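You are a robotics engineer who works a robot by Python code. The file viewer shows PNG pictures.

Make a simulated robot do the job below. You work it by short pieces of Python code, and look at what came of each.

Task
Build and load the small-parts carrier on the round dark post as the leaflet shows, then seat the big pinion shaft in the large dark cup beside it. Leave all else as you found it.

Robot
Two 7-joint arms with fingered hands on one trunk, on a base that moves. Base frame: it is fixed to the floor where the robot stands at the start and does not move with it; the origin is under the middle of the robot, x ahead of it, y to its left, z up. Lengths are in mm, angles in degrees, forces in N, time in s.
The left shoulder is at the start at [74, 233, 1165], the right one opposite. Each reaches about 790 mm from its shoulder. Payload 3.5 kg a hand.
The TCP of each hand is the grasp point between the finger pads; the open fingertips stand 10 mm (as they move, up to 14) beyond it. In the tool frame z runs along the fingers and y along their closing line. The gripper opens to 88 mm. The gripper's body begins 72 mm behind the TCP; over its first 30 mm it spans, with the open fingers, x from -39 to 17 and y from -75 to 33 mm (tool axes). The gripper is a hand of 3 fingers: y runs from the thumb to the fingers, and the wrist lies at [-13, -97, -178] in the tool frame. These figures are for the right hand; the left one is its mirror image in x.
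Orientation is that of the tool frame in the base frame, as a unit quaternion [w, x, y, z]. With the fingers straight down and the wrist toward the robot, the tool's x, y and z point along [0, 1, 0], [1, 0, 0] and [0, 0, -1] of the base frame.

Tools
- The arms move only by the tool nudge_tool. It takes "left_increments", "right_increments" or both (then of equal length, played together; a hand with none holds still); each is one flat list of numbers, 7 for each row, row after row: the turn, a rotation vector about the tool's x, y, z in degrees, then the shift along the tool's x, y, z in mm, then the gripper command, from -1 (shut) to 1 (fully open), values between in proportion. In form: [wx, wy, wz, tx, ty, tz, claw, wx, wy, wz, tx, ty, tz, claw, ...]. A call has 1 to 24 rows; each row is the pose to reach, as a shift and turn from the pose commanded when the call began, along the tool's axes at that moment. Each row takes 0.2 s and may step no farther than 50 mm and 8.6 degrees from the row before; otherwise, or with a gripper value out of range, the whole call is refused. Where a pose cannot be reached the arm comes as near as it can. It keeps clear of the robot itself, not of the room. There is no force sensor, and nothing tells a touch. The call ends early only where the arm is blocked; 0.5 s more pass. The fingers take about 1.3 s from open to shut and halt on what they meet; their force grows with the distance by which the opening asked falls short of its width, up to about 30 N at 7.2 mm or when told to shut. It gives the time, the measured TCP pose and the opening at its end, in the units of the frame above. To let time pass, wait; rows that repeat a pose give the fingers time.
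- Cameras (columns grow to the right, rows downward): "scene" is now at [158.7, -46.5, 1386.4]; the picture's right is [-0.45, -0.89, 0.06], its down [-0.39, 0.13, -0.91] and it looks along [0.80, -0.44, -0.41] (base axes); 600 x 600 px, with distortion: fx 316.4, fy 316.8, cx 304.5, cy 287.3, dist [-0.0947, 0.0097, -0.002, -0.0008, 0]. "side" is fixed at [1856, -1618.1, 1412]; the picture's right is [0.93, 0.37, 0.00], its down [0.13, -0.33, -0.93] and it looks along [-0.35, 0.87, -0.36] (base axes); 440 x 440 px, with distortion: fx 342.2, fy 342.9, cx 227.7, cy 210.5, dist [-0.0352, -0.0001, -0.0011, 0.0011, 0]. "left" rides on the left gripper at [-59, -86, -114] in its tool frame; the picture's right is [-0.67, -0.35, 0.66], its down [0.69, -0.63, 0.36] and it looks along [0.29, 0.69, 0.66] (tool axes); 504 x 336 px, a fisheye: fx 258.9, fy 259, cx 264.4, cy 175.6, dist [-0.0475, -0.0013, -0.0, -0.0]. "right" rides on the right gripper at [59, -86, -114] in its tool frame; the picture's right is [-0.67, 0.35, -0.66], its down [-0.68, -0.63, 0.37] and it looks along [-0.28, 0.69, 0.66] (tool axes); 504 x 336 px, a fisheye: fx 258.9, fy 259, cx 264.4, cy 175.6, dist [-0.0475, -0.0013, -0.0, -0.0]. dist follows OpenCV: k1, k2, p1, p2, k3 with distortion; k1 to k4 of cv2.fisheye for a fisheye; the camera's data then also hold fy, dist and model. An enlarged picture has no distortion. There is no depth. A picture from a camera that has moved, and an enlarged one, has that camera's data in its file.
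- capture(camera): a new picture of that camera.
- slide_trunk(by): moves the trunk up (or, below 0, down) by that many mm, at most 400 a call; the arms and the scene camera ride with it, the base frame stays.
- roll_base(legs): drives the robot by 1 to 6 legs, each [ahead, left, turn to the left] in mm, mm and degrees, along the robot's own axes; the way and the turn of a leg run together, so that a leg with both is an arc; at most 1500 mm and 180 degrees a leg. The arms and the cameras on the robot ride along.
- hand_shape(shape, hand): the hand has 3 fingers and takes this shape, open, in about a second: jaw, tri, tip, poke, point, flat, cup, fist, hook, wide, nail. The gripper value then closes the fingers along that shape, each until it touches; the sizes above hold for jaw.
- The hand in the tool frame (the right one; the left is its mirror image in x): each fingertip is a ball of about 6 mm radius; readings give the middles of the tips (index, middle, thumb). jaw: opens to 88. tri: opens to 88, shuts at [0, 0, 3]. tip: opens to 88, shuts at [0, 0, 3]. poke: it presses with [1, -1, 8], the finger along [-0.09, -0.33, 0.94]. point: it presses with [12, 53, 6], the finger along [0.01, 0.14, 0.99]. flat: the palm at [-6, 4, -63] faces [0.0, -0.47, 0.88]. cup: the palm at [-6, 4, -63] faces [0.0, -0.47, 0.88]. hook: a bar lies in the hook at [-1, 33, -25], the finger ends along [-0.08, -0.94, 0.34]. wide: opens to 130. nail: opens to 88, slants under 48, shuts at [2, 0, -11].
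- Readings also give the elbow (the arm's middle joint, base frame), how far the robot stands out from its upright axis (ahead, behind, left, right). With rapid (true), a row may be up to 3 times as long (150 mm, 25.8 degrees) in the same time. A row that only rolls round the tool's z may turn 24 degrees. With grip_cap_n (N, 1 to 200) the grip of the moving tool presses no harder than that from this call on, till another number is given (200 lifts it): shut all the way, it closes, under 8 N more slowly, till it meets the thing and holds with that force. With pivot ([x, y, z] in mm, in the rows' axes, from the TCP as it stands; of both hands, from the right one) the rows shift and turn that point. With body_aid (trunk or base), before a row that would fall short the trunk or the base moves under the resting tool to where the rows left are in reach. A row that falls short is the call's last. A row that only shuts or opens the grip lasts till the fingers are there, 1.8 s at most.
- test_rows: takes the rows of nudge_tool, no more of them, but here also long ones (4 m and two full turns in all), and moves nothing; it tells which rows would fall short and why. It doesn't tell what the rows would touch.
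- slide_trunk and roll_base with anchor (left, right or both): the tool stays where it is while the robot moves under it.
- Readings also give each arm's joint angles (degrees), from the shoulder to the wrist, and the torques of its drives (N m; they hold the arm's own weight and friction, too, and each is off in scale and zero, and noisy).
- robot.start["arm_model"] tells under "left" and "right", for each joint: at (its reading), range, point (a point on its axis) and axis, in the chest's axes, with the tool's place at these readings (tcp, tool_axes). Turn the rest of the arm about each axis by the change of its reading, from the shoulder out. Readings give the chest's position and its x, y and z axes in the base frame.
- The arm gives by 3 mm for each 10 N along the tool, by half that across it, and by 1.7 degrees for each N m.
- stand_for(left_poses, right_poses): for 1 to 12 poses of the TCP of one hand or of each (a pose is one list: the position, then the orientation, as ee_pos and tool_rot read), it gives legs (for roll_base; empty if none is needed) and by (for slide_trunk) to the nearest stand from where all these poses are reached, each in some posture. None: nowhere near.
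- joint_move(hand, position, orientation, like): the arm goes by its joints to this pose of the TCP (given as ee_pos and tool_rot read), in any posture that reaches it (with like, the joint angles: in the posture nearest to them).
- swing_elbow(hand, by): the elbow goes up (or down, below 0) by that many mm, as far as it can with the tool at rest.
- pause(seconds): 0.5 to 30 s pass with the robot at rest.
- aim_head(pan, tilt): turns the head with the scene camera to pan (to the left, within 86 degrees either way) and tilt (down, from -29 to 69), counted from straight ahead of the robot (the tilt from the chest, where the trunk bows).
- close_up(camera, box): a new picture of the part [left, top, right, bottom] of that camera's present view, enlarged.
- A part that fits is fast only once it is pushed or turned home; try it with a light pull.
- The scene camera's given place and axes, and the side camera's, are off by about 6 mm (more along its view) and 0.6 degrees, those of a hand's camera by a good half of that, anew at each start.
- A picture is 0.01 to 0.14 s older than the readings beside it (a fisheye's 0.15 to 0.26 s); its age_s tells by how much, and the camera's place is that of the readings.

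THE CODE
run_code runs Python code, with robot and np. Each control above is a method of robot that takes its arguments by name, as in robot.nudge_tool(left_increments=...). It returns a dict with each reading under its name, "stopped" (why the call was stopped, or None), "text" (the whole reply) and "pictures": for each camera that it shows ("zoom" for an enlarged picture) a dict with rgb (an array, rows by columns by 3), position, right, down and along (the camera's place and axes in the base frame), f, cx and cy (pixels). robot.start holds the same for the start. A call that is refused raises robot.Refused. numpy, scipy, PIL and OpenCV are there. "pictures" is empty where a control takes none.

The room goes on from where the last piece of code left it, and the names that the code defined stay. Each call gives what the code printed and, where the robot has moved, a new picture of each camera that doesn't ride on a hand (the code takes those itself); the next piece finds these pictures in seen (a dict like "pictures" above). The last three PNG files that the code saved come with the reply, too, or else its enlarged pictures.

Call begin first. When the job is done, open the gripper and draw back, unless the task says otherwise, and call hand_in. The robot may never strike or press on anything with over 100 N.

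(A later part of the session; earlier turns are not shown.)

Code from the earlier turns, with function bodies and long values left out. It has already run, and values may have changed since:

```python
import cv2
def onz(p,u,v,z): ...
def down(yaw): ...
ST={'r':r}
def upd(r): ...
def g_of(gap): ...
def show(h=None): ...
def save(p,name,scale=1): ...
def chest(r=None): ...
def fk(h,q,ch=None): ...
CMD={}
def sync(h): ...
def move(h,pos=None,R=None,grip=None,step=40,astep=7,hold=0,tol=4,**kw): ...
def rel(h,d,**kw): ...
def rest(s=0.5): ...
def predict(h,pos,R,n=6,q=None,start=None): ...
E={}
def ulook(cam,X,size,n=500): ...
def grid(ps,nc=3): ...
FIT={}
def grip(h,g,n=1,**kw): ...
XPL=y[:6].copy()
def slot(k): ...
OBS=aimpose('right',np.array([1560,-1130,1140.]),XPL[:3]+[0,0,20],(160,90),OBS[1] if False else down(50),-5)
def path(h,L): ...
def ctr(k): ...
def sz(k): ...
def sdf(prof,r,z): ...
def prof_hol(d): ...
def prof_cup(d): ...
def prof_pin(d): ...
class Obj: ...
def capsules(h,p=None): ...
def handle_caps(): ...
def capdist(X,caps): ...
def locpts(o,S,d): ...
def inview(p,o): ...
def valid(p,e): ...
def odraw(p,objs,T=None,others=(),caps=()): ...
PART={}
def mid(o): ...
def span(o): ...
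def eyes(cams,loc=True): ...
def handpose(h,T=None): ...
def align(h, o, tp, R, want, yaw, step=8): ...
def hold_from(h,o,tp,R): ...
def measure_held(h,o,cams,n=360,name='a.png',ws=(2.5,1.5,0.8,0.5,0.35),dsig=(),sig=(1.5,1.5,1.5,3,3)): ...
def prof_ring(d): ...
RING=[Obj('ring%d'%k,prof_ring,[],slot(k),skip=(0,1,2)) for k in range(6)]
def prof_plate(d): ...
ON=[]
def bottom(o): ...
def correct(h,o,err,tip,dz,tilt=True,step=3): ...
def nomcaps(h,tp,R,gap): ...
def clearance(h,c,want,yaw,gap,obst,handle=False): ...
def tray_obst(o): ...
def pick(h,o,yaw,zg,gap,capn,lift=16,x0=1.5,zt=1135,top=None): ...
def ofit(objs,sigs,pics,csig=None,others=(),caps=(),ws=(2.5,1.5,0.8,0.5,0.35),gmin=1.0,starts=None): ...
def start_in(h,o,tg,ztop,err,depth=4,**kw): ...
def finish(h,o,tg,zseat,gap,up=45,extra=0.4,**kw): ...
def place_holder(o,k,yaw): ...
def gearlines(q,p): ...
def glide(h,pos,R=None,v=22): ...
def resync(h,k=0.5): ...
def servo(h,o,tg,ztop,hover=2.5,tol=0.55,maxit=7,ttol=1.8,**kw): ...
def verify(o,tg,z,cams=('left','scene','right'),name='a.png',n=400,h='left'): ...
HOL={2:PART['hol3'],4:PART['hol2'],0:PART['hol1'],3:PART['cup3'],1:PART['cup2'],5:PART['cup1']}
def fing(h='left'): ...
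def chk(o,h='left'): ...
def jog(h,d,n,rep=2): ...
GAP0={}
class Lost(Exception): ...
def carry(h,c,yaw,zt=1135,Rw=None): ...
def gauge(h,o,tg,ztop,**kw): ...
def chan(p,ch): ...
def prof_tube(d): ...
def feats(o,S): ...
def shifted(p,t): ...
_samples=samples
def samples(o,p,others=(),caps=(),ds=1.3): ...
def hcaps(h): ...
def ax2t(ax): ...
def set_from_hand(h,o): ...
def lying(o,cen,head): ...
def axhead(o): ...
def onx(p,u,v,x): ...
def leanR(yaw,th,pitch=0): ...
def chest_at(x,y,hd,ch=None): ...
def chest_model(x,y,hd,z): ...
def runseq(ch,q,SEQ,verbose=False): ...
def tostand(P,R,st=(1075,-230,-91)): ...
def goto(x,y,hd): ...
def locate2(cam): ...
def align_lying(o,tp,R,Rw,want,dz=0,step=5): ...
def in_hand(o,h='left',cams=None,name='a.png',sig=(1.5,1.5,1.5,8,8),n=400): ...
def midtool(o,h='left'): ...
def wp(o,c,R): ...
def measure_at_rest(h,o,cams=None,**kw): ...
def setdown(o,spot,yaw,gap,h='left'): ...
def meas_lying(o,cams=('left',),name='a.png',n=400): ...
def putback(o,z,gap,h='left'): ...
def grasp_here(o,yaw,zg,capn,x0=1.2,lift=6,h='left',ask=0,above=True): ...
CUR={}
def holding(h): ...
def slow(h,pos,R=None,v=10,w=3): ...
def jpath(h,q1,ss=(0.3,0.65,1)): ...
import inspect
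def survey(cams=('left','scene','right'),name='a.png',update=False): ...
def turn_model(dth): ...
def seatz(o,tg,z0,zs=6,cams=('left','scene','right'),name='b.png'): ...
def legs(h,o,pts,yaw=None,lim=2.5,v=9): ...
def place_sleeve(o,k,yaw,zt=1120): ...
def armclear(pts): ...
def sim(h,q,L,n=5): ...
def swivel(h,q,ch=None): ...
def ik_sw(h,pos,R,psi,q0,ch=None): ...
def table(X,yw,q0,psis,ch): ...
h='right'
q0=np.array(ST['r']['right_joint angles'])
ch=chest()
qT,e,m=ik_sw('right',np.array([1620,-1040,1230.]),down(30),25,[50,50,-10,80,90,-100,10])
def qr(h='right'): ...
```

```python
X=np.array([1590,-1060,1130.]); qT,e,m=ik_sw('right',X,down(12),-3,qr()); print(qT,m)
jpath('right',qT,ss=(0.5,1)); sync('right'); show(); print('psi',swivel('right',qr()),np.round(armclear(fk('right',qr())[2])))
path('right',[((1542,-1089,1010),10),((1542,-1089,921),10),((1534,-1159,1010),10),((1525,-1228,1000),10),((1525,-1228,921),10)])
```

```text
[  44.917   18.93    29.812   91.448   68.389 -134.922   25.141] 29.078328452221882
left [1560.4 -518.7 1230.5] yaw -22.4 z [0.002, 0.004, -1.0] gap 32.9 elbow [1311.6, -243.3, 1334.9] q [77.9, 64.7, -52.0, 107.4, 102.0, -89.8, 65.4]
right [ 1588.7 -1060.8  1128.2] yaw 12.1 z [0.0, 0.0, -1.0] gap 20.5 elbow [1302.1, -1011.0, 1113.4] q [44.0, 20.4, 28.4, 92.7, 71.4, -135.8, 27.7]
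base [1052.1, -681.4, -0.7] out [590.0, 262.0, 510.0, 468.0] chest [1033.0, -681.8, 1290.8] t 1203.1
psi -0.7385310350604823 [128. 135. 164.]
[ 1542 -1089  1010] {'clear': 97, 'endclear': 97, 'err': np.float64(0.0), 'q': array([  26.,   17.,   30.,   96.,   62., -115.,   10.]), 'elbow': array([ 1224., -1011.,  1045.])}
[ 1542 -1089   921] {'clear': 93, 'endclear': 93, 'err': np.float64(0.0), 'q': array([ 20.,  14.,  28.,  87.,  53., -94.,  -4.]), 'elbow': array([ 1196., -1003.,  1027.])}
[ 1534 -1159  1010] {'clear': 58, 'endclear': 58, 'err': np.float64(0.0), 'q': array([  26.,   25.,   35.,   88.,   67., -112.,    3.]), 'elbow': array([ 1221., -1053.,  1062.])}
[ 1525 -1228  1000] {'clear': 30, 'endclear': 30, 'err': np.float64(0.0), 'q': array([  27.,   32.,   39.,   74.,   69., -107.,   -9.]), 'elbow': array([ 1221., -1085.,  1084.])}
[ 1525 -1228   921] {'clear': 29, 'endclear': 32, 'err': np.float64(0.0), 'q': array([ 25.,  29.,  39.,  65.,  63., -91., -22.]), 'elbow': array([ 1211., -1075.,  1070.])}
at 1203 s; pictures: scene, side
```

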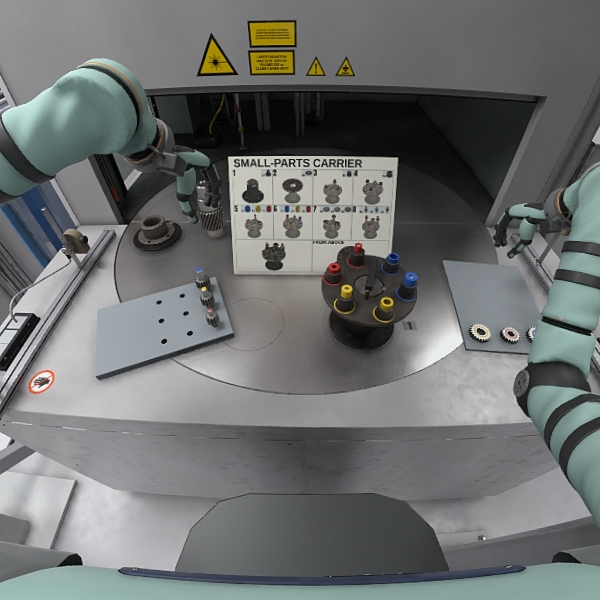

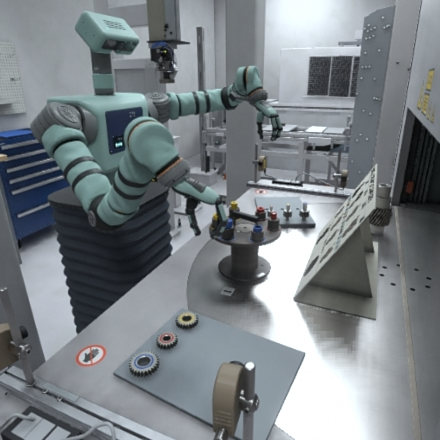

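```python
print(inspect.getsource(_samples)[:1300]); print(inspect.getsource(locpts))
move('right',[1575,-1085,1040],down(10),grip=g_of(70),step=20); rest(); show()
eyes(['right','scene']); print(E)
GX={'Y':(1542,-1089,920),'R':(1534,-1159,920),'B':(1525,-1228,920)}
ps={(k,c):ulook(c,np.array(X,float),80,420) for k,X in GX.items() for c in ('right','scene')}
save(grid([ps[k,c] for c in ('right','scene') for k in 'YRB'],3),'a.png')
```

```text
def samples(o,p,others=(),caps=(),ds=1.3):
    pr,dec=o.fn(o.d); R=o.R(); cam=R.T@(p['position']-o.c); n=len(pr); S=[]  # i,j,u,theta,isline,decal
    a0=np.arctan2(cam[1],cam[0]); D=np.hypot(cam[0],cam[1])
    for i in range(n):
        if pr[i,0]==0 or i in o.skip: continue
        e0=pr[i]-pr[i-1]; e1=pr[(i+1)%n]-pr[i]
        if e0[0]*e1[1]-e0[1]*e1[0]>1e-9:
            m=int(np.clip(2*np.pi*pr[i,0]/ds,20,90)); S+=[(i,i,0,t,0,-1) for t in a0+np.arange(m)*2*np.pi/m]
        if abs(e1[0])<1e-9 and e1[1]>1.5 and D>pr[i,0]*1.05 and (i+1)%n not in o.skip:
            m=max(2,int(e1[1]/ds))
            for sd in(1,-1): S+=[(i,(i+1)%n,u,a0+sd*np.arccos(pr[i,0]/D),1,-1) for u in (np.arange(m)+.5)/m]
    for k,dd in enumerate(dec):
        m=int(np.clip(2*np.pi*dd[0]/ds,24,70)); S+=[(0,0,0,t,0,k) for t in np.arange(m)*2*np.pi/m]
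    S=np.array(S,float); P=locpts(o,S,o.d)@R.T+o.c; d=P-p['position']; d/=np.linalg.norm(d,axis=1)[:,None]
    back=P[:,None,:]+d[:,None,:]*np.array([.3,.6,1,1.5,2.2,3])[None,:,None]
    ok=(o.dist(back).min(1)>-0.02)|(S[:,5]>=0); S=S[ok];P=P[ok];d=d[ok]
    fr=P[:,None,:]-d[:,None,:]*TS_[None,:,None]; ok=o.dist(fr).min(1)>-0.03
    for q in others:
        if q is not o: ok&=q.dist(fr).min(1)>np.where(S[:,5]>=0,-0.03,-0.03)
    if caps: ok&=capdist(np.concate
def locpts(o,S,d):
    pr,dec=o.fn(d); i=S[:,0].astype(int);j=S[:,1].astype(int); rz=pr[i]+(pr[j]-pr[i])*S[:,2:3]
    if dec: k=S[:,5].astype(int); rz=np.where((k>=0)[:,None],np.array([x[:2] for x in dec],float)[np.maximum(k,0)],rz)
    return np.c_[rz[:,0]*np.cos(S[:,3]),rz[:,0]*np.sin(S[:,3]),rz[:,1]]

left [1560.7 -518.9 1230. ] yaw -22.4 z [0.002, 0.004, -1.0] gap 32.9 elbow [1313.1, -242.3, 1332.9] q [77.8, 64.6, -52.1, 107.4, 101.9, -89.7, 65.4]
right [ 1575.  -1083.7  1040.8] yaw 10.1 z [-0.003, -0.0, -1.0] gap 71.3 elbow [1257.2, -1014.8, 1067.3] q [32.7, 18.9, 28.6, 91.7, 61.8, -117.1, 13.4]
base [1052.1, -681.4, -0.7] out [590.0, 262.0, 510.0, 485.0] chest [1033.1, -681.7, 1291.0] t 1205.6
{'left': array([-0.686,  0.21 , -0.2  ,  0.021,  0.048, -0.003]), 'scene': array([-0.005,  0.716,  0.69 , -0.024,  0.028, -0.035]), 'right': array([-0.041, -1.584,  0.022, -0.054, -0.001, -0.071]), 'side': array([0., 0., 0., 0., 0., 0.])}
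at 1206 s; pictures: scene, side, a.png
```

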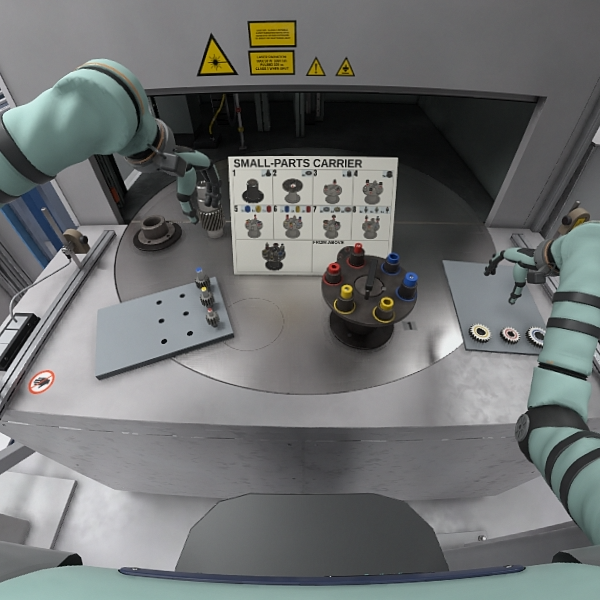

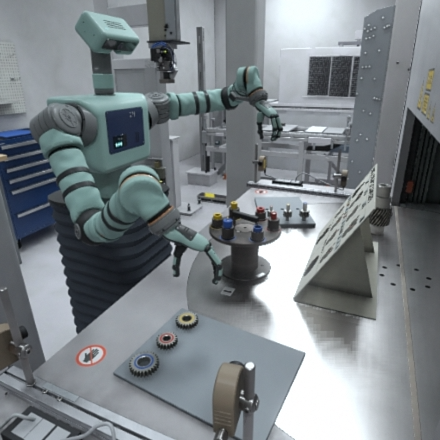

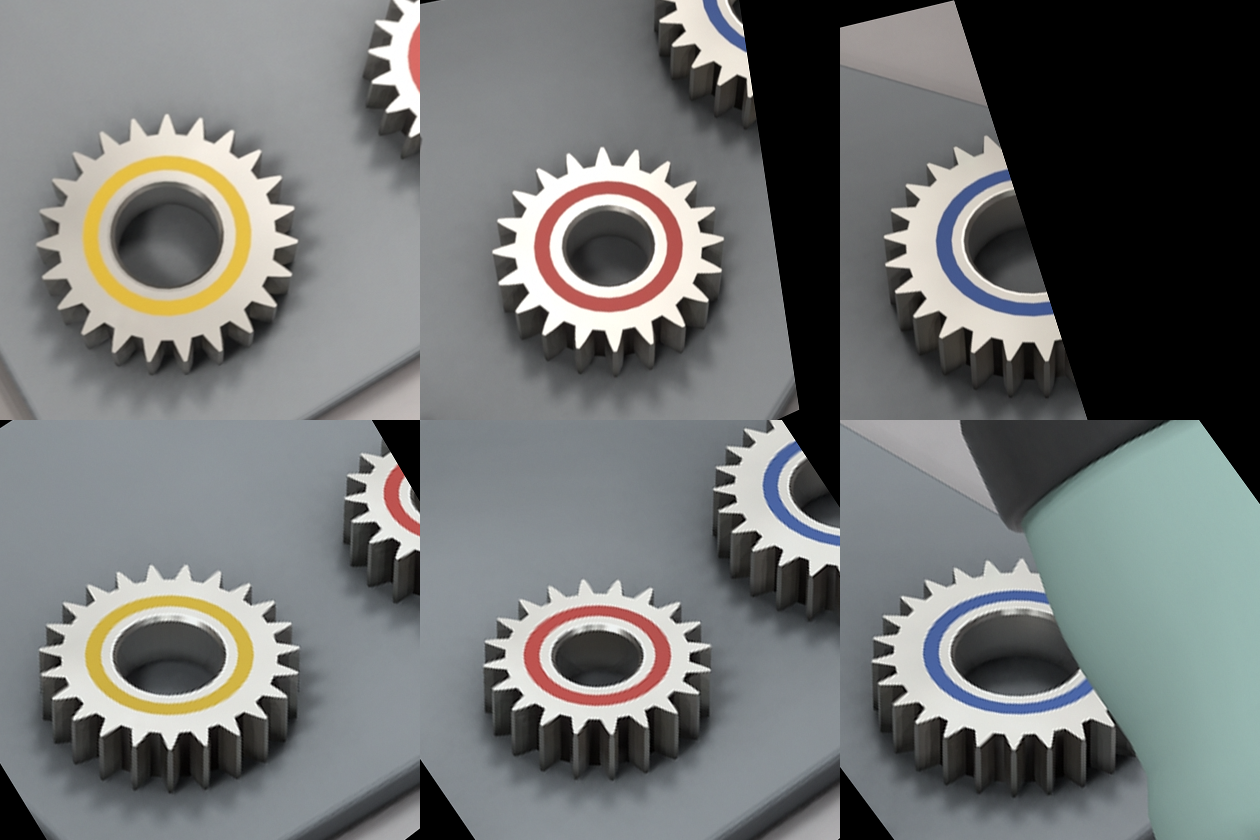

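```python
def prof_gear(d):
    Rt,H,b,r1,r2=d
    return np.array([(b+.9,0),(Rt-2,0),(Rt-2,H),(b+.9,H),(b,H-.9),(b,.9)]),[(r1,H+.01,'sat',1),(r2,H+.01,'sat',-1)]
GD={'Y':(24.5,12,10,13,16),'R':(21.5,12,8,11,14),'B':(27.5,12,12,15,18)}
GEAR={}; ims=[]
for k in 'YRB':
    # first guess from the ring's colour blob in the head picture
    p=ps[k,'scene']; m=chan(p,k)[...,0]>35; n,lab,st,cen=cv2.connectedComponentsWithStats(m.astype(np.uint8)); i=1+np.argmax(st[1:,4])
    uv=[st[i,0]+st[i,2]/2 if k!='B' else st[i,0]+95,st[i,1]+st[i,3]/2]; X=onz(p,*uv,920) if len(inspect.signature(onz).parameters)==4 else onz(p,uv,920)
    o=Obj('ger'+k,prof_gear,GD[k],np.r_[X[:2],908],skip=(0,1,2,3,4,5)); pp=[ps[k,'right'],ps[k,'scene']]
    T=ofit([o],[[3,3,3,0.1,0.1,0,0,0,1.5,1.5]],pp,{'right':0.4,'scene':0.4},ws=(2.5,1.5,0.8,0.5,0.35))
    print(k,np.round(o.c,1),np.round(o.d,2),FIT['st'],T); GEAR[k]=o; ims+=[odraw(p,[o],T) for p in pp]
save(grid(ims[0::2]+ims[1::2],3),'a.png')
```

```text
Y [ 1543.4 -1079.5   907.4] [24.5  12.   10.   13.02 15.94] {'gerY/right': [132, 132], 'gerY/scene': [132, 132]} {'right': array([ 0.052,  0.125, -0.095]), 'scene': array([-0.049, -0.127,  0.09 ])}
R [ 1534.6 -1150.2   907.9] [21.5  12.    8.   11.   13.92] {'gerR/right': [120, 120], 'gerR/scene': [120, 120]} {'right': array([ 0.073,  0.236, -0.214]), 'scene': array([-0.068, -0.243,  0.202])}
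B [ 1526.9 -1220.5   907.4] [27.5  12.   12.   15.05 17.93] {'gerB/right': [68, 68], 'gerB/scene': [102, 102]} {'right': array([ 0.119,  0.299, -0.197]), 'scene': array([-0.119, -0.299,  0.198])}
at 1206 s; pictures: a.png
```

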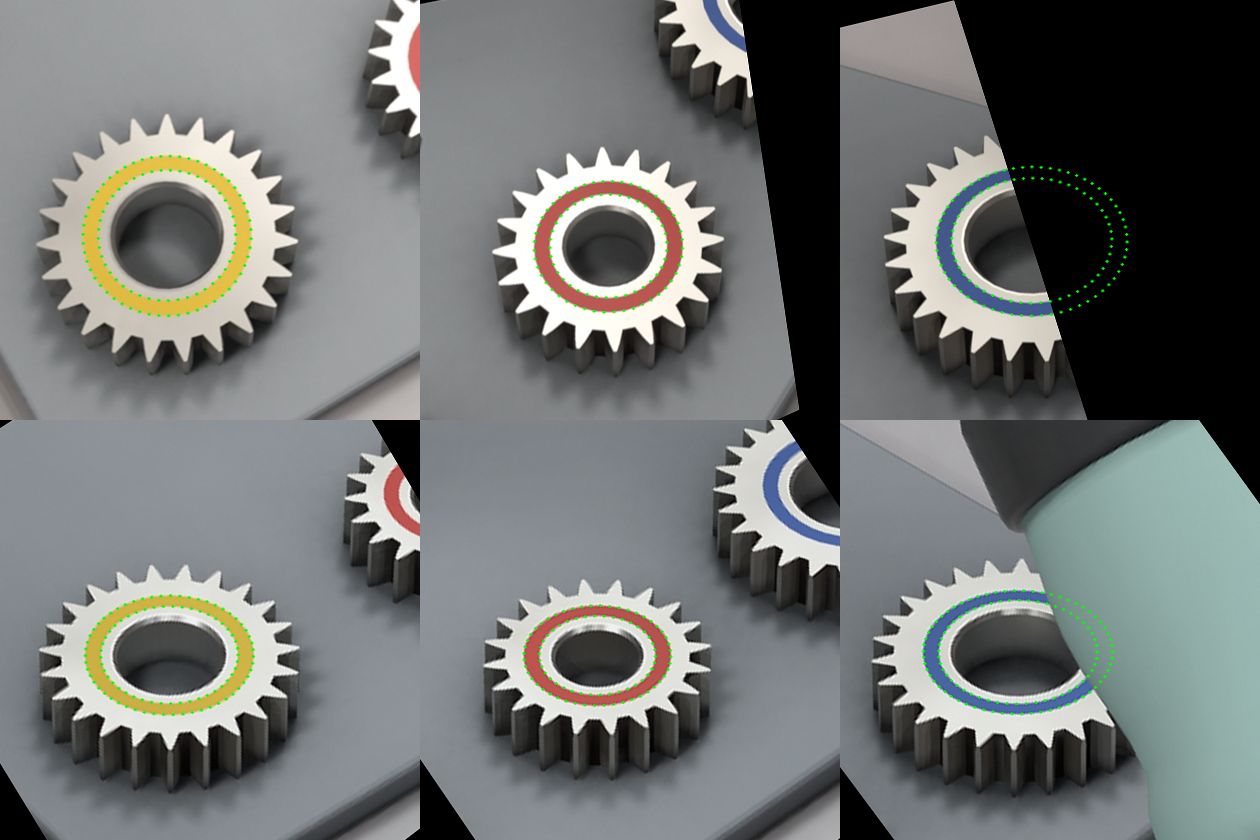

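```python
for k,d in {'Y':(24.8,12,10,13,16),'R':(21.7,12,8,11,14),'B':(27.8,12,12,15,18)}.items():
    GEAR[k].d=np.array(d,float); GEAR[k].t=np.zeros(2); GEAR[k].c[2]=907.5; GEAR[k].z0=907.5; PART['ger'+k]=GEAR[k]
print(OBS)
M=np.diag([1,-1,1.]); pO=np.array([1645,-600,1075.]); RO=M@OBS[1]@np.diag([-1,1,1.]); print(np.linalg.det(RO))
path('left',[((1620,-570,1150),RO),(pO,RO)])
for k,s in (('Y',4),('R',2),('B',0)):
    o=GEAR[k]; c=HOL[s].c+[0,0,30]
    print(k,'slot',[(y,clearance('right',c,[-1.5,0,10],y,2*o.d[0]+10,[x for x in ON],True)) for y in (-30,-20,-10,0,10,20,30,40,50,60)])
    print('  tray',[(y,clearance('right',o.c,[-1.5,0,10],y,2*o.d[0]+12,[x for x in GEAR.values() if x is not o])) for y in (-30,-20,-10,0,10,20,30)])
```

```text
(array([ 1652.191, -1026.392,  1067.413]), array([[-0.903,  0.429, -0.009],
       [ 0.366,  0.782,  0.505],
       [ 0.223,  0.453, -0.863]]))
1.0000000000000004
[1620 -570 1150] {'clear': 652, 'endclear': 654, 'err': np.float64(0.0), 'q': array([ 54.,  41., -28.,  73., 127., -74., -18.]), 'elbow': array([1331., -301., 1186.])}
[1645. -600. 1075.] {'clear': 654, 'endclear': 654, 'err': np.float64(0.0), 'q': array([ 54.,  30., -29.,  58., 124., -72., -31.]), 'elbow': array([1342., -348., 1162.])}
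Y slot [(-30, 8.8), (-20, 14.6), (-10, 15.5), (0, 15.5), (10, 15.5), (20, 15.5), (30, 15.5), (40, 15.5), (50, 15.5), (60, 15.5)]
  tray [(-30, 32.6), (-20, 39.1), (-10, 45.4), (0, 51.0), (10, 44.8), (20, 37.8), (30, 30.0)]
R slot [(-30, 12.7), (-20, 12.7), (-10, 12.7), (0, 12.7), (10, 10.7), (20, 5.7), (30, 2.0), (40, 0.9), (50, 3.1), (60, 7.3)]
  tray [(-30, 25.1), (-20, 31.1), (-10, 37.0), (0, 39.4), (10, 33.5), (20, 27.6), (30, 21.4)]
B slot [(-30, 17.1), (-20, 18.3), (-10, 18.3), (0, 18.3), (10, 18.3), (20, 18.2), (30, 18.3), (40, 18.3), (50, 18.3), (60, 18.3)]
  tray [(-30, 37.6), (-20, 44.5), (-10, 51.1), (0, 45.1), (10, 38.3), (20, 31.3), (30, 24.3)]
at 1206 s; pictures: none, as the robot has not moved
```

```python
move('left',[1620,-570,1150],RO,step=25); move('left',pO,RO,step=20); OBSL=(pO,RO)
h='right'; o=GEAR['Y']; yaw=8
def approach(h,o,yaw,want,cams,others=None,tol=0.6):
    tp,R,L=measure_at_rest(h,o,cams=cams,others=others); want=np.array(want,float)
    if L[2]>want[2]+30:
        align(h,o,tp,R,want+[0,0,20],yaw); rest(); tp,R,L=measure_at_rest(h,o,cams=cams,others=others)
    if np.hypot(*(L-want)[:2])>4: return None
    for it in range(4):
        d=L-want
        if abs(d[0])<tol and abs(d[1])<0.9 and abs(d[2])<0.7: break
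        if abs(d[2])<3: o_=o.copy(); o_.c=o.c-0.25*(R@d); align(h,o_,tp,R,want,yaw,step=4)
        else: align(h,o,tp,R,want+[0,0,0.7],yaw,step=4)
        rest(); tp,R,L=measure_at_rest(h,o,cams=cams,others=others)
    hold_from(h,o,tp,R); return L
g=o.c-down(yaw)@np.array([-1.5,0,55]); move(h,g,down(yaw),grip=g_of(62),step=15); rest(); show(); fing(h)
L=approach(h,o,yaw,[-1.5,0,10.5],['right','scene']); print(L); fing(h)
```

```text
move err left [ 0.2  0.1 -4.2] [ 0.488 -0.023  0.086]
left [1645.5 -599.2 1075.5] yaw -61.2 z [-0.013, -0.511, -0.86] gap 32.9 elbow [1340.7, -343.4, 1165.4] q [54.2, 31.5, -30.3, 59.5, 125.5, -70.8, -30.8]
right [ 1542.4 -1078.7   964.5] yaw 8.1 z [-0.003, -0.0, -1.0] gap 61.4 elbow [1204.9, -1004.0, 1032.4] q [21.7, 14.9, 26.8, 94.6, 55.5, -104.1, 6.7]
base [1052.1, -681.4, -0.7] out [630.0, 262.0, 416.0, 473.0] chest [1032.7, -681.1, 1291.4] t 1211.3
   gap 61.4 [[5.4, 36.7, 2.7], [-9.2, 37.0, 3.9], [0.3, -37.2, 2.9]]
gerY at [ 1543.6 -1079.4   907.6] in tool [-0.7  0.7 56.2] {'gerY/right': [132, 132], 'gerY/scene': [132, 132]} tilt [-0.15 -0.03]
gerY at [ 1543.9 -1079.7   907.4] in tool [-1.1 -0.  29.7] {'gerY/right': [132, 132], 'gerY/scene': [132, 132]} tilt [0.21 0.11]
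gerY at [ 1543.6 -1079.6   907.6] in tool [-2.8  0.4 11. ] {'gerY/right': [132, 132], 'gerY/scene': [132, 132]} tilt [0.14 0.04]
gerY at [ 1543.9 -1079.7   907.5] in tool [-1.4 -0.6 10.4] {'gerY/right': [132, 132], 'gerY/scene': [132, 132]} tilt [0.12 0.04]
[-1.353 -0.564 10.401]
   gap 61.4 [[5.4, 36.7, 2.7], [-9.2, 37.0, 3.9], [0.3, -37.2, 2.9]]
at 1216 s; pictures: scene, side, a.png
```

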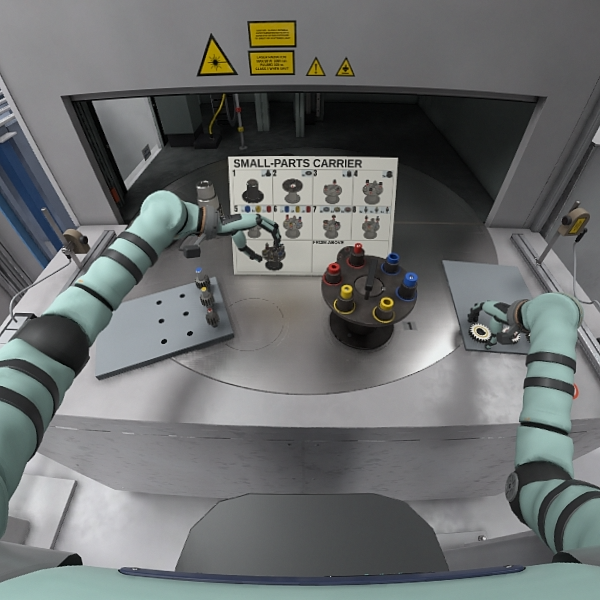

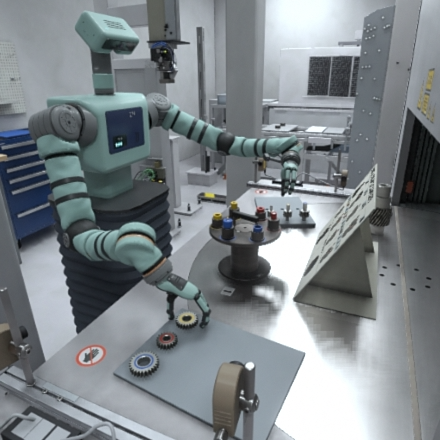

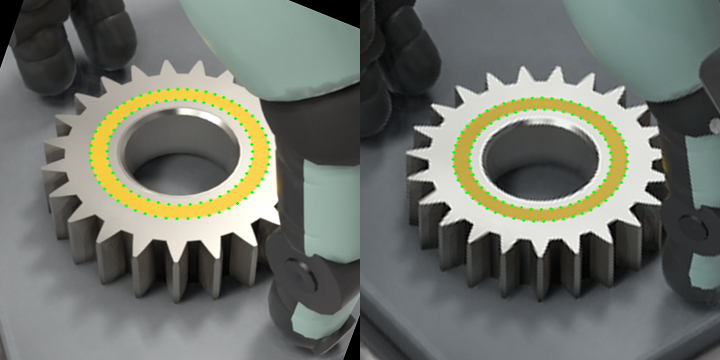

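```python
def creep(h,o,n=2,amp=12,cams=None):
    p0=CMD[h][0].copy()
    for i in range(n):
        for j in range(2): slow(h,p0+[0,0,amp],v=8); slow(h,p0,v=8)
        rest(); in_hand(o,h=h,sig=(1.5,1.5,1.5,3,3),cams=cams)
grip(h,-1,3,grip_cap_n=14); fing(h); rel(h,[0,0,5],step=2); rest(1.5); in_hand(o,h=h,sig=(1.5,1.5,1.5,3,3),cams=['right','scene']); GAP0[h]=ST['r'][h+'_finger_gap']; CUR[h]=o
creep(h,o,cams=['right','scene']); show()
```

```text
gap 39.6 [[4.5, 25.0, 3.0], [-9.7, 23.3, 3.7], [0.6, -28.1, 3.7]]
gerY mid [ 1543.4 -1078.3   917.7] axis [ 0.   -0.01  1.  ] mid in tool [ 0.2 -1.1  4.3] axis in tool [-0.01  0.   -1.  ] fit 0.99 gap 39.9 [[4.5, 25.0, 3.0], [-10.0, 23.9, 3.0], [0.3, -29.1, 2.2]]
gerY mid [ 1544.4 -1078.9   918.6] axis [0.01 0.   1.  ] mid in tool [ 0.3 -1.   4.5] axis in tool [ 0.    0.01 -1.  ] fit 0.99 gap 38.4 [[5.1, 25.3, 4.5], [-9.2, 24.8, 3.6], [0.0, -27.7, 3.0]]
gerY mid [ 1543.6 -1078.3   919.1] axis [ 0.   -0.01  1.  ] mid in tool [ 0.7 -1.6  4.5] axis in tool [-0.01  0.   -1.  ] fit 0.99 gap 38.5 [[5.5, 24.7, 2.9], [-9.6, 24.2, 3.2], [0.7, -29.4, 3.0]]
left [1645.6 -599.2 1075.4] yaw -61.2 z [-0.013, -0.511, -0.86] gap 32.9 elbow [1339.4, -341.0, 1163.6] q [54.2, 31.5, -30.3, 59.5, 125.5, -70.8, -30.9]
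right [ 1544.9 -1077.3   924.5] yaw 8.2 z [-0.002, 0.001, -1.0] gap 38.5 elbow [1192.7, -995.2, 1023.9] q [19.6, 13.5, 26.3, 89.9, 51.4, -94.7, 0.1]
base [1052.1, -681.4, -0.7] out [631.0, 262.0, 416.0, 473.0] chest [1032.8, -681.3, 1291.7] t 1232.6
at 1233 s; pictures: scene, side, a.png
```

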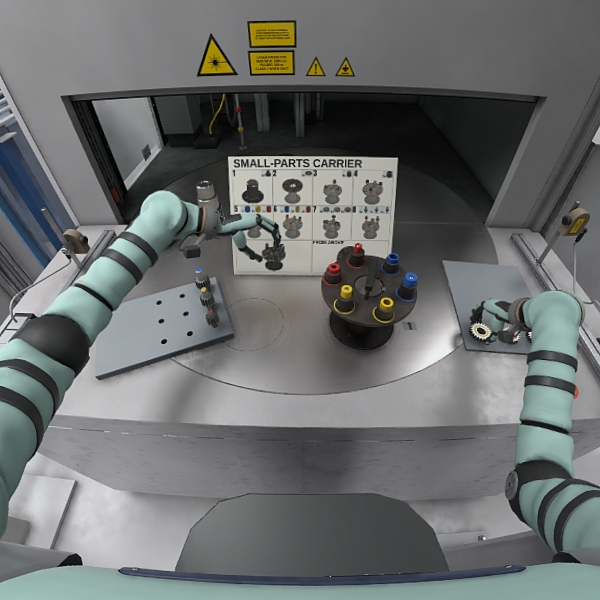

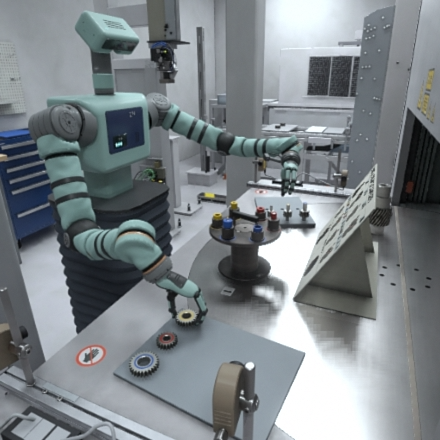

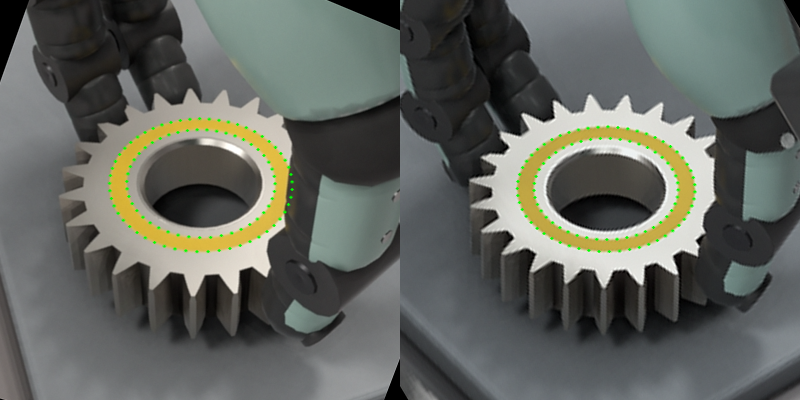

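```python
GAP0[h]=39
path(h,[((1560,-1030,950),10),((1560,-1020,1110),15),((1531,-753,1110),25),((1531,-753,1072),25)])
legs(h,o,[(1546,-1075,945),(1562,-1030,950),(1562,-1020,1035),(1562,-1010,1112)],lim=3); show(); print('psi',swivel('right',qr()))
```

```text
[ 1560 -1030   950] {'clear': 103, 'endclear': 127, 'err': np.float64(0.0), 'q': array([ 23.,  10.,  23.,  93.,  49., -99.,   6.]), 'elbow': array([1210., -976., 1028.])}
[ 1560 -1020  1110] {'clear': 129, 'endclear': 145, 'err': np.float64(0.0), 'q': array([  39.,   13.,   28.,  102.,   73., -141.,   30.]), 'elbow': array([1286., -978., 1082.])}
[1531 -753 1110] {'clear': 160, 'endclear': 177, 'err': np.float64(0.0), 'q': array([  39.,   -9.,   -2.,  109.,   56., -140.,   47.]), 'elbow': array([1268., -851., 1069.])}
[1531 -753 1072] {'clear': 177, 'endclear': 177, 'err': np.float64(0.0), 'q': array([  34.,   -5.,   -7.,  108.,   52., -129.,   42.]), 'elbow': array([1252., -872., 1051.])}
gerY mid [ 1544.1 -1074.5   942. ] axis [ 0.   -0.01  1.  ] mid in tool [ 0.7 -1.6  4.6] axis in tool [-0.01  0.   -1.  ] fit 0.98 gap 38.5 [[5.5, 24.7, 2.9], [-9.6, 24.2, 3.2], [0.7, -29.4, 3.0]]
gerY mid [ 1561.  -1028.3   946.1] axis [-0.    0.02  1.  ] mid in tool [ 0.7 -1.4  4.4] axis in tool [ 0.02  0.   -1.  ] fit 0.97 gap 38.8 [[5.5, 24.7, 2.9], [-8.5, 24.0, 3.0], [0.4, -28.5, 3.8]]
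gerY mid [ 1561.  -1018.9  1031.7] axis [ 0.02 -0.03  1.  ] mid in tool [ 0.5 -1.4  4.7] axis in tool [-0.02  0.   -1.  ] fit 0.97 gap 37.6 [[4.4, 24.0, 3.4], [-9.1, 24.4, 3.4], [0.6, -29.0, 3.0]]
gerY mid [ 1561.7 -1009.9  1108.8] axis [ 0.02 -0.03  1.  ] mid in tool [ 0.3 -1.5  4.7] axis in tool [-0.03  0.01 -1.  ] fit 0.98 gap 37.5 [[5.0, 24.1, 2.9], [-9.1, 24.4, 3.4], [-0.2, -29.5, 3.3]]
left [1645.7 -599.  1075.3] yaw -61.2 z [-0.013, -0.511, -0.86] gap 32.9 elbow [1340.3, -343.1, 1163.7] q [54.2, 31.7, -30.3, 59.8, 125.5, -70.8, -30.7]
right [ 1562.1 -1009.3  1113.6] yaw 8.1 z [-0.008, -0.001, -1.0] gap 37.5 elbow [1283.3, -985.7, 1079.7] q [38.6, 14.3, 23.0, 105.1, 70.6, -141.0, 40.3]
base [1052.1, -681.4, -0.7] out [631.0, 262.0, 417.0, 410.0] chest [1033.6, -681.0, 1290.8] t 1244.8
psi 0.6535103938111467
at 1245 s; pictures: scene, side, a.png
```

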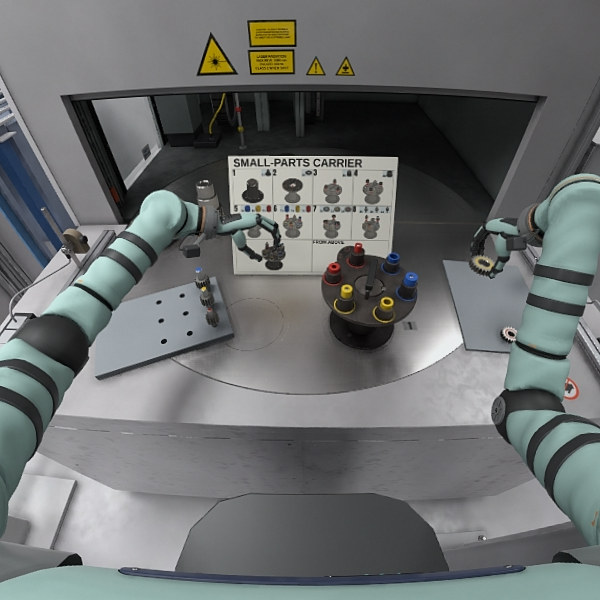

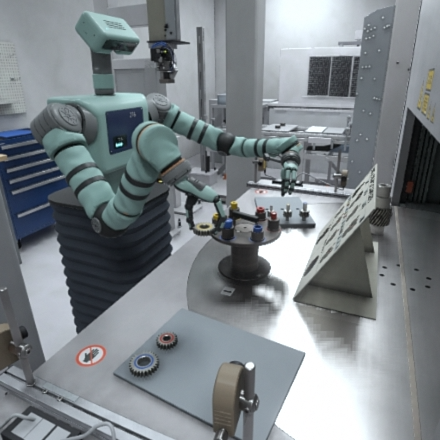

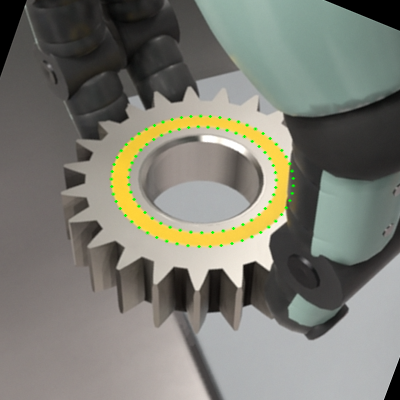

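```python
GAP0[h]=38.3
k=4; q=HOL[k]; b=PART['bshY']; tg=[b,q,RING[k]]; zt_=XPL[2]+47
carry(h,q.c+[0,0,47+10],25,zt=1112); rest(); show()
err=servo(h,o,tg,zt_,hover=2.2,ttol=1.2,tol=0.6); print(err)
```

```text
left [1645.3 -599.7 1076.3] yaw -61.1 z [-0.01, -0.51, -0.86] gap 32.9 elbow [1340.3, -343.1, 1163.7] q [54.1, 31.6, -30.3, 59.6, 125.5, -70.8, -30.8]
right [1532.1 -751.4 1097.8] yaw 24.8 z [0.02, -0.025, -0.999] gap 37.9 elbow [1299.3, -962.3, 1087.5] q [42.3, 14.5, -21.3, 110.5, 68.9, -126.9, 63.2]
base [1052.1, -681.4, -0.7] out [631.0, 262.0, 417.0, 340.0] chest [1032.9, -680.1, 1290.7] t 1256.0
gerY tip err [-1.37  1.05  9.03] tilt [-1.3 -0.7] in tool [ 0.8 -1.9  9.9] tg [0.1 0.2] gerYL 125/132 gerYS 66/69 gerYR 126/129 bshYL 141/156 bshYS 51/55 bshYR 32/39 hol2L 71/131 hol2S 56/100 hol2R 60/93 ring4L 45/84 ring4S 91/95 ring4R 91/91
gerY tip err [-0.69 -0.19  3.17] tilt [ 0.2 -0.2] in tool [ 0.8 -1.8 10.2] tg [0.1 0.2] gerYL 124/132 gerYS 75/77 gerYR 125/127 bshYL 76/80 bshYS 54/58 bshYR 26/40 hol2L 64/120 hol2S 56/96 hol2R 56/85 ring4L 55/84 ring4S 91/94 ring4R 88/91
gerY tip err [-0.39  0.36  2.25] tilt [ 0.2 -0.2] in tool [ 0.8 -1.8 10.1] tg [0.2 0.1] gerYL 131/132 gerYS 76/77 gerYR 125/127 bshYL 69/75 bshYS 51/56 bshYR 31/38 hol2L 64/125 hol2S 54/97 hol2R 53/87 ring4L 56/84 ring4S 92/94 ring4R 88/91
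[-0.395  0.362  2.248]
at 1258 s; pictures: scene, side, a.png
```

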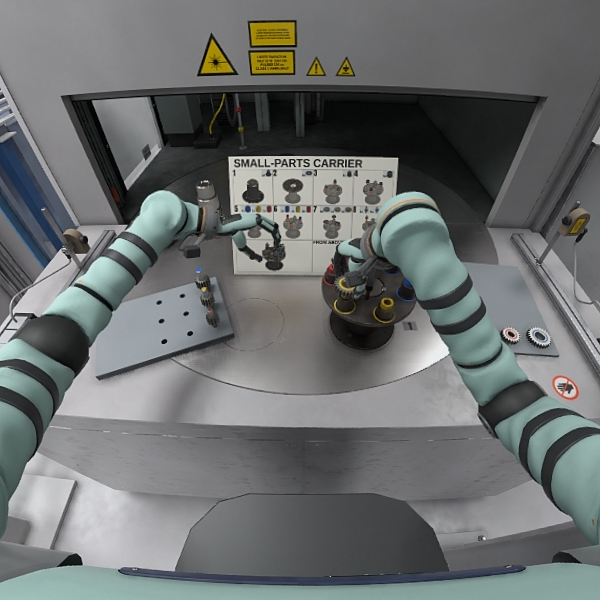

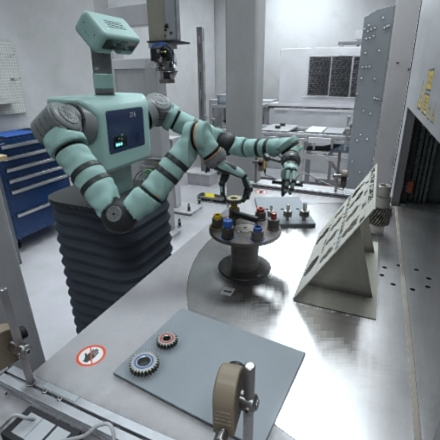

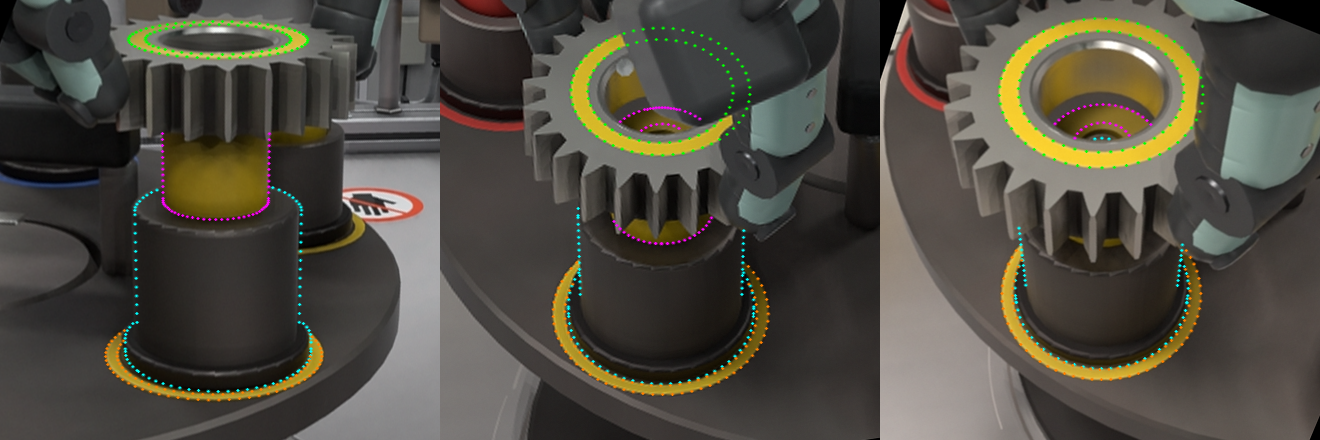

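```python
e=start_in(h,o,tg,zt_,err,depth=5); show()
```

```text
gerY tip err [-0.17  0.05 -4.27] tilt [ 0.  -0.3] in tool [ 0.6 -1.5 10.5] tg [-0.1  0.2] gerYL 132/132 gerYS 69/74 gerYR 125/127 bshYL 58/59 bshYS 17/28 bshYR 50/76 hol2L 79/122 hol2S 49/84 hol2R 43/84 ring4L 74/85 ring4S 90/92 ring4R 81/81
entered
left [1645.3 -599.8 1076.3] yaw -61.1 z [-0.01, -0.51, -0.86] gap 32.9 elbow [1340.3, -343.1, 1163.7] q [54.1, 31.6, -30.3, 59.6, 125.5, -70.8, -30.8]
right [1532.7 -753.5 1085.8] yaw 24.9 z [0.008, -0.003, -1.0] gap 37.9 elbow [1290.7, -963.0, 1081.1] q [40.4, 14.9, -21.2, 109.9, 67.1, -122.7, 60.5]
base [1052.1, -681.4, -0.7] out [631.0, 262.0, 417.0, 344.0] chest [1032.9, -680.2, 1290.7] t 1260.8
at 1261 s; pictures: scene, side, a.png
```

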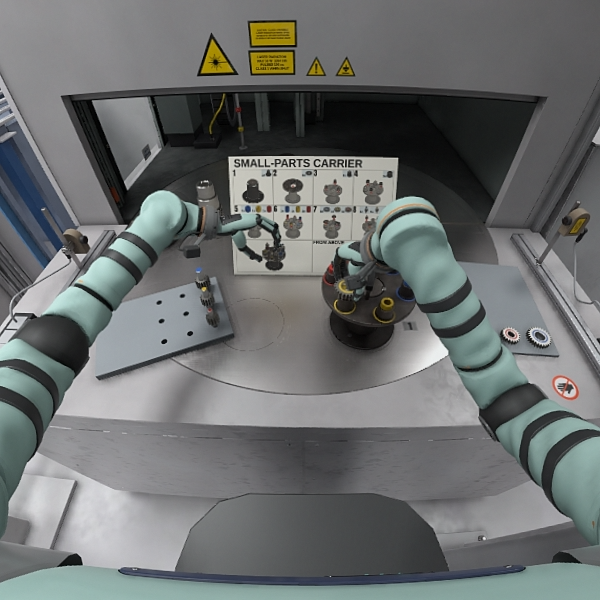

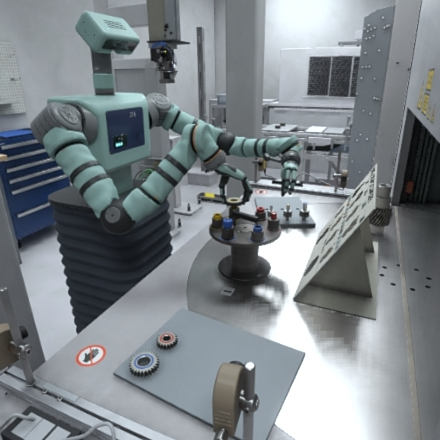

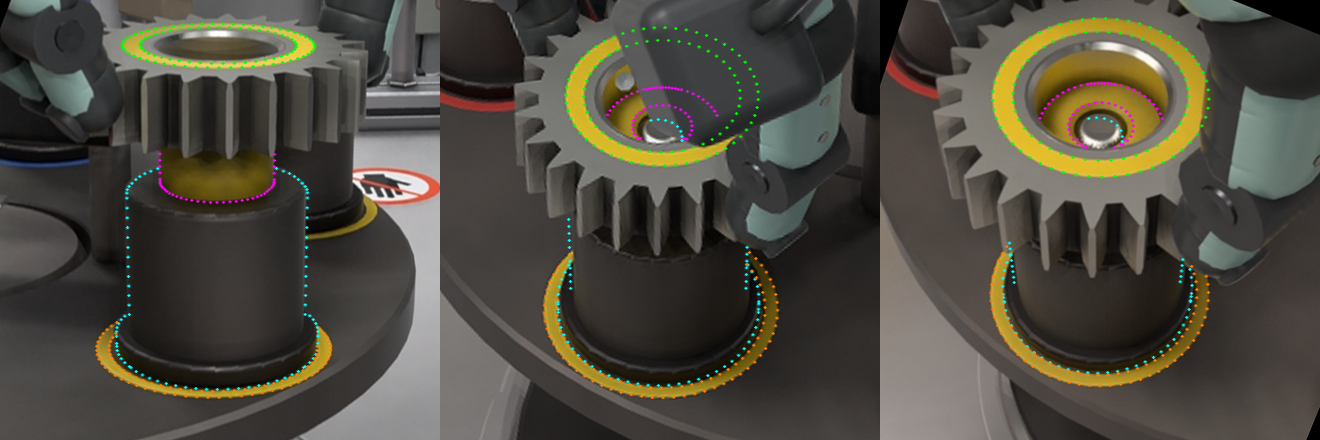

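```python
finish(h,o,tg,XPL[2]+30,60,up=40,extra=-0.8,name='b.png'); CUR[h]=None; show()
```

```text
SEAT gerY off [-0.37 -0.21  0.17] tilt [-0.1  0. ] gerYL 100/100 gerYS 118/119 gerYR 121/123 bshYL 77/96 bshYS 59/79 bshYR 67/97 hol2L 51/103 hol2S 34/77 hol2R 27/58 ring4L 84/85 ring4S 87/90 ring4R 68/69
left [1645.2 -599.7 1076.3] yaw -61.1 z [-0.01, -0.51, -0.86] gap 32.9 elbow [1340.3, -343.1, 1163.7] q [54.1, 31.6, -30.3, 59.6, 125.5, -70.8, -30.8]
right [1533.8 -753.  1113.6] yaw 24.9 z [0.008, -0.003, -1.0] gap 63.6 elbow [1300.4, -962.1, 1097.9] q [44.0, 15.1, -19.8, 110.6, 73.0, -128.9, 65.5]
base [1052.1, -681.4, -0.7] out [631.0, 262.0, 417.0, 341.0] chest [1032.7, -680.1, 1290.7] t 1266.0
at 1266 s; pictures: scene, side, b.png
```

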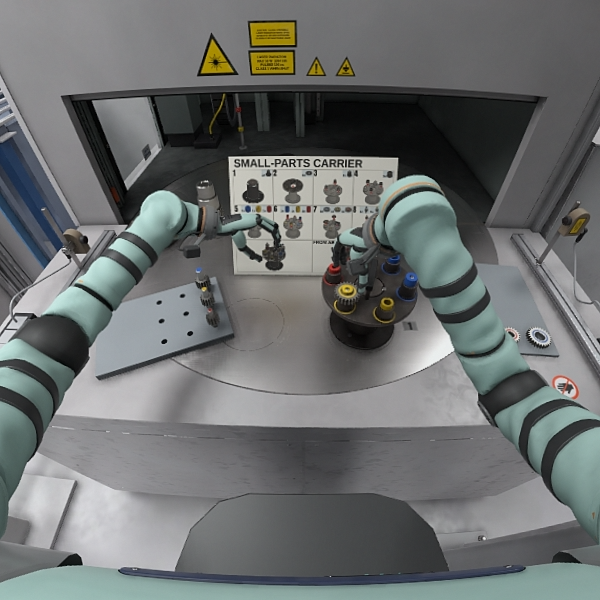

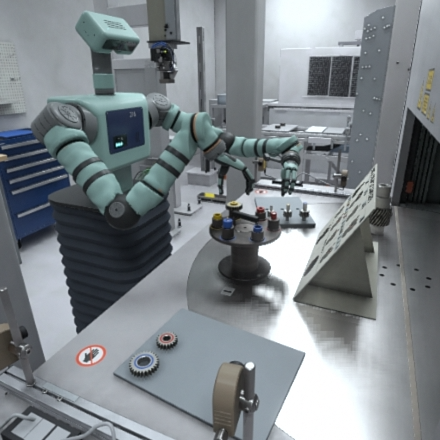

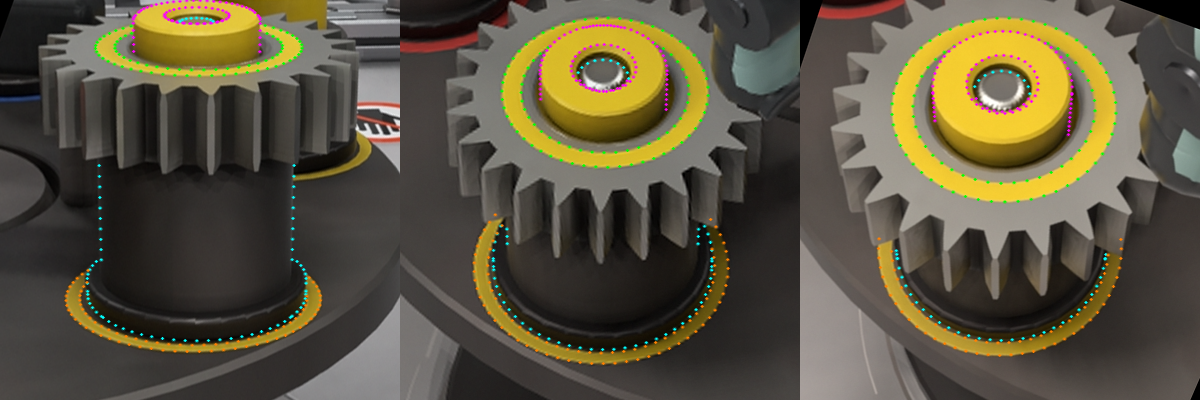

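```python
def back_to_tray(psi):
    move(h,[1560,-900,1125],down(20),step=25); move(h,[1590,-1000,1130],down(15),step=25); print('psi',swivel('right',qr()),np.round(armclear(fk('right',qr())[2])))
    X=np.array([1590,-1060,1130.]); qT,e,m=ik_sw('right',X,down(5),psi,qr())
    jpath('right',qT,ss=(0.5,1)); sync('right'); print('psi',swivel('right',qr()),np.round(armclear(fk('right',qr())[2])))
back_to_tray(-12)
o=GEAR['R']; yaw=0; g=o.c-down(yaw)@np.array([-1.2,0,55])
pr=predict(h,g,down(yaw)); print(pr)
if pr['clear']>40:
    move(h,g+[0,0,50],down(yaw),grip=g_of(55),step=20); move(h,g,step=15); rest(); show()
    L=approach(h,o,yaw,[-1.4,0,10.5],['right','scene']); print(L); fing(h)
```

```text
psi 25.48140510535699 [ 80. 151. 179.]
psi -11.996445126818205 [156. 134. 136.]
{'clear': 90, 'endclear': 90, 'err': np.float64(0.0), 'q': array([  25.,   15.,   38.,   89.,   51., -102.,    1.]), 'elbow': array([ 1216., -1009.,  1040.])}
move err right [ 3.321 -1.116 -2.6  ] [ 0.243 -0.081 -0.162]
left [1645.1 -599.7 1076.4] yaw -61.2 z [-0.012, -0.512, -0.859] gap 32.9 elbow [1343.6, -342.9, 1164.2] q [54.2, 31.5, -30.3, 59.4, 125.5, -70.8, -30.9]
right [ 1531.4 -1147.7   965.3] yaw 0.2 z [-0.001, -0.004, -1.0] gap 57.2 elbow [1217.9, -1004.9, 1042.4] q [24.6, 14.5, 38.9, 90.8, 50.7, -104.4, 1.4]
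base [1052.1, -681.4, -0.7] out [631.0, 262.0, 416.0, 528.0] chest [1032.3, -682.0, 1292.0] t 1276.3
gerR at [ 1535.  -1150.3   907.3] in tool [-2.5  3.7 56.9] {'gerR/right': [120, 120], 'gerR/scene': [120, 120]} tilt [-0.11 -0.16]
gerR at [ 1534.9 -1150.2   907.4] in tool [-0.3 -1.  30.1] {'gerR/right': [120, 120], 'gerR/scene': [120, 120]} tilt [-0.2   0.34]
gerR at [ 1535.3 -1150.1   907.6] in tool [-1.9 -0.4 11. ] {'gerR/right': [120, 120], 'gerR/scene': [120, 120]} tilt [-0.02 -0.12]
[-1.947 -0.365 11.011]
   gap 57.2 [[4.9, 34.2, 4.2], [-9.0, 32.9, 2.6], [0.7, -34.0, 2.4]]
at 1280 s; pictures: scene, side, a.png
```

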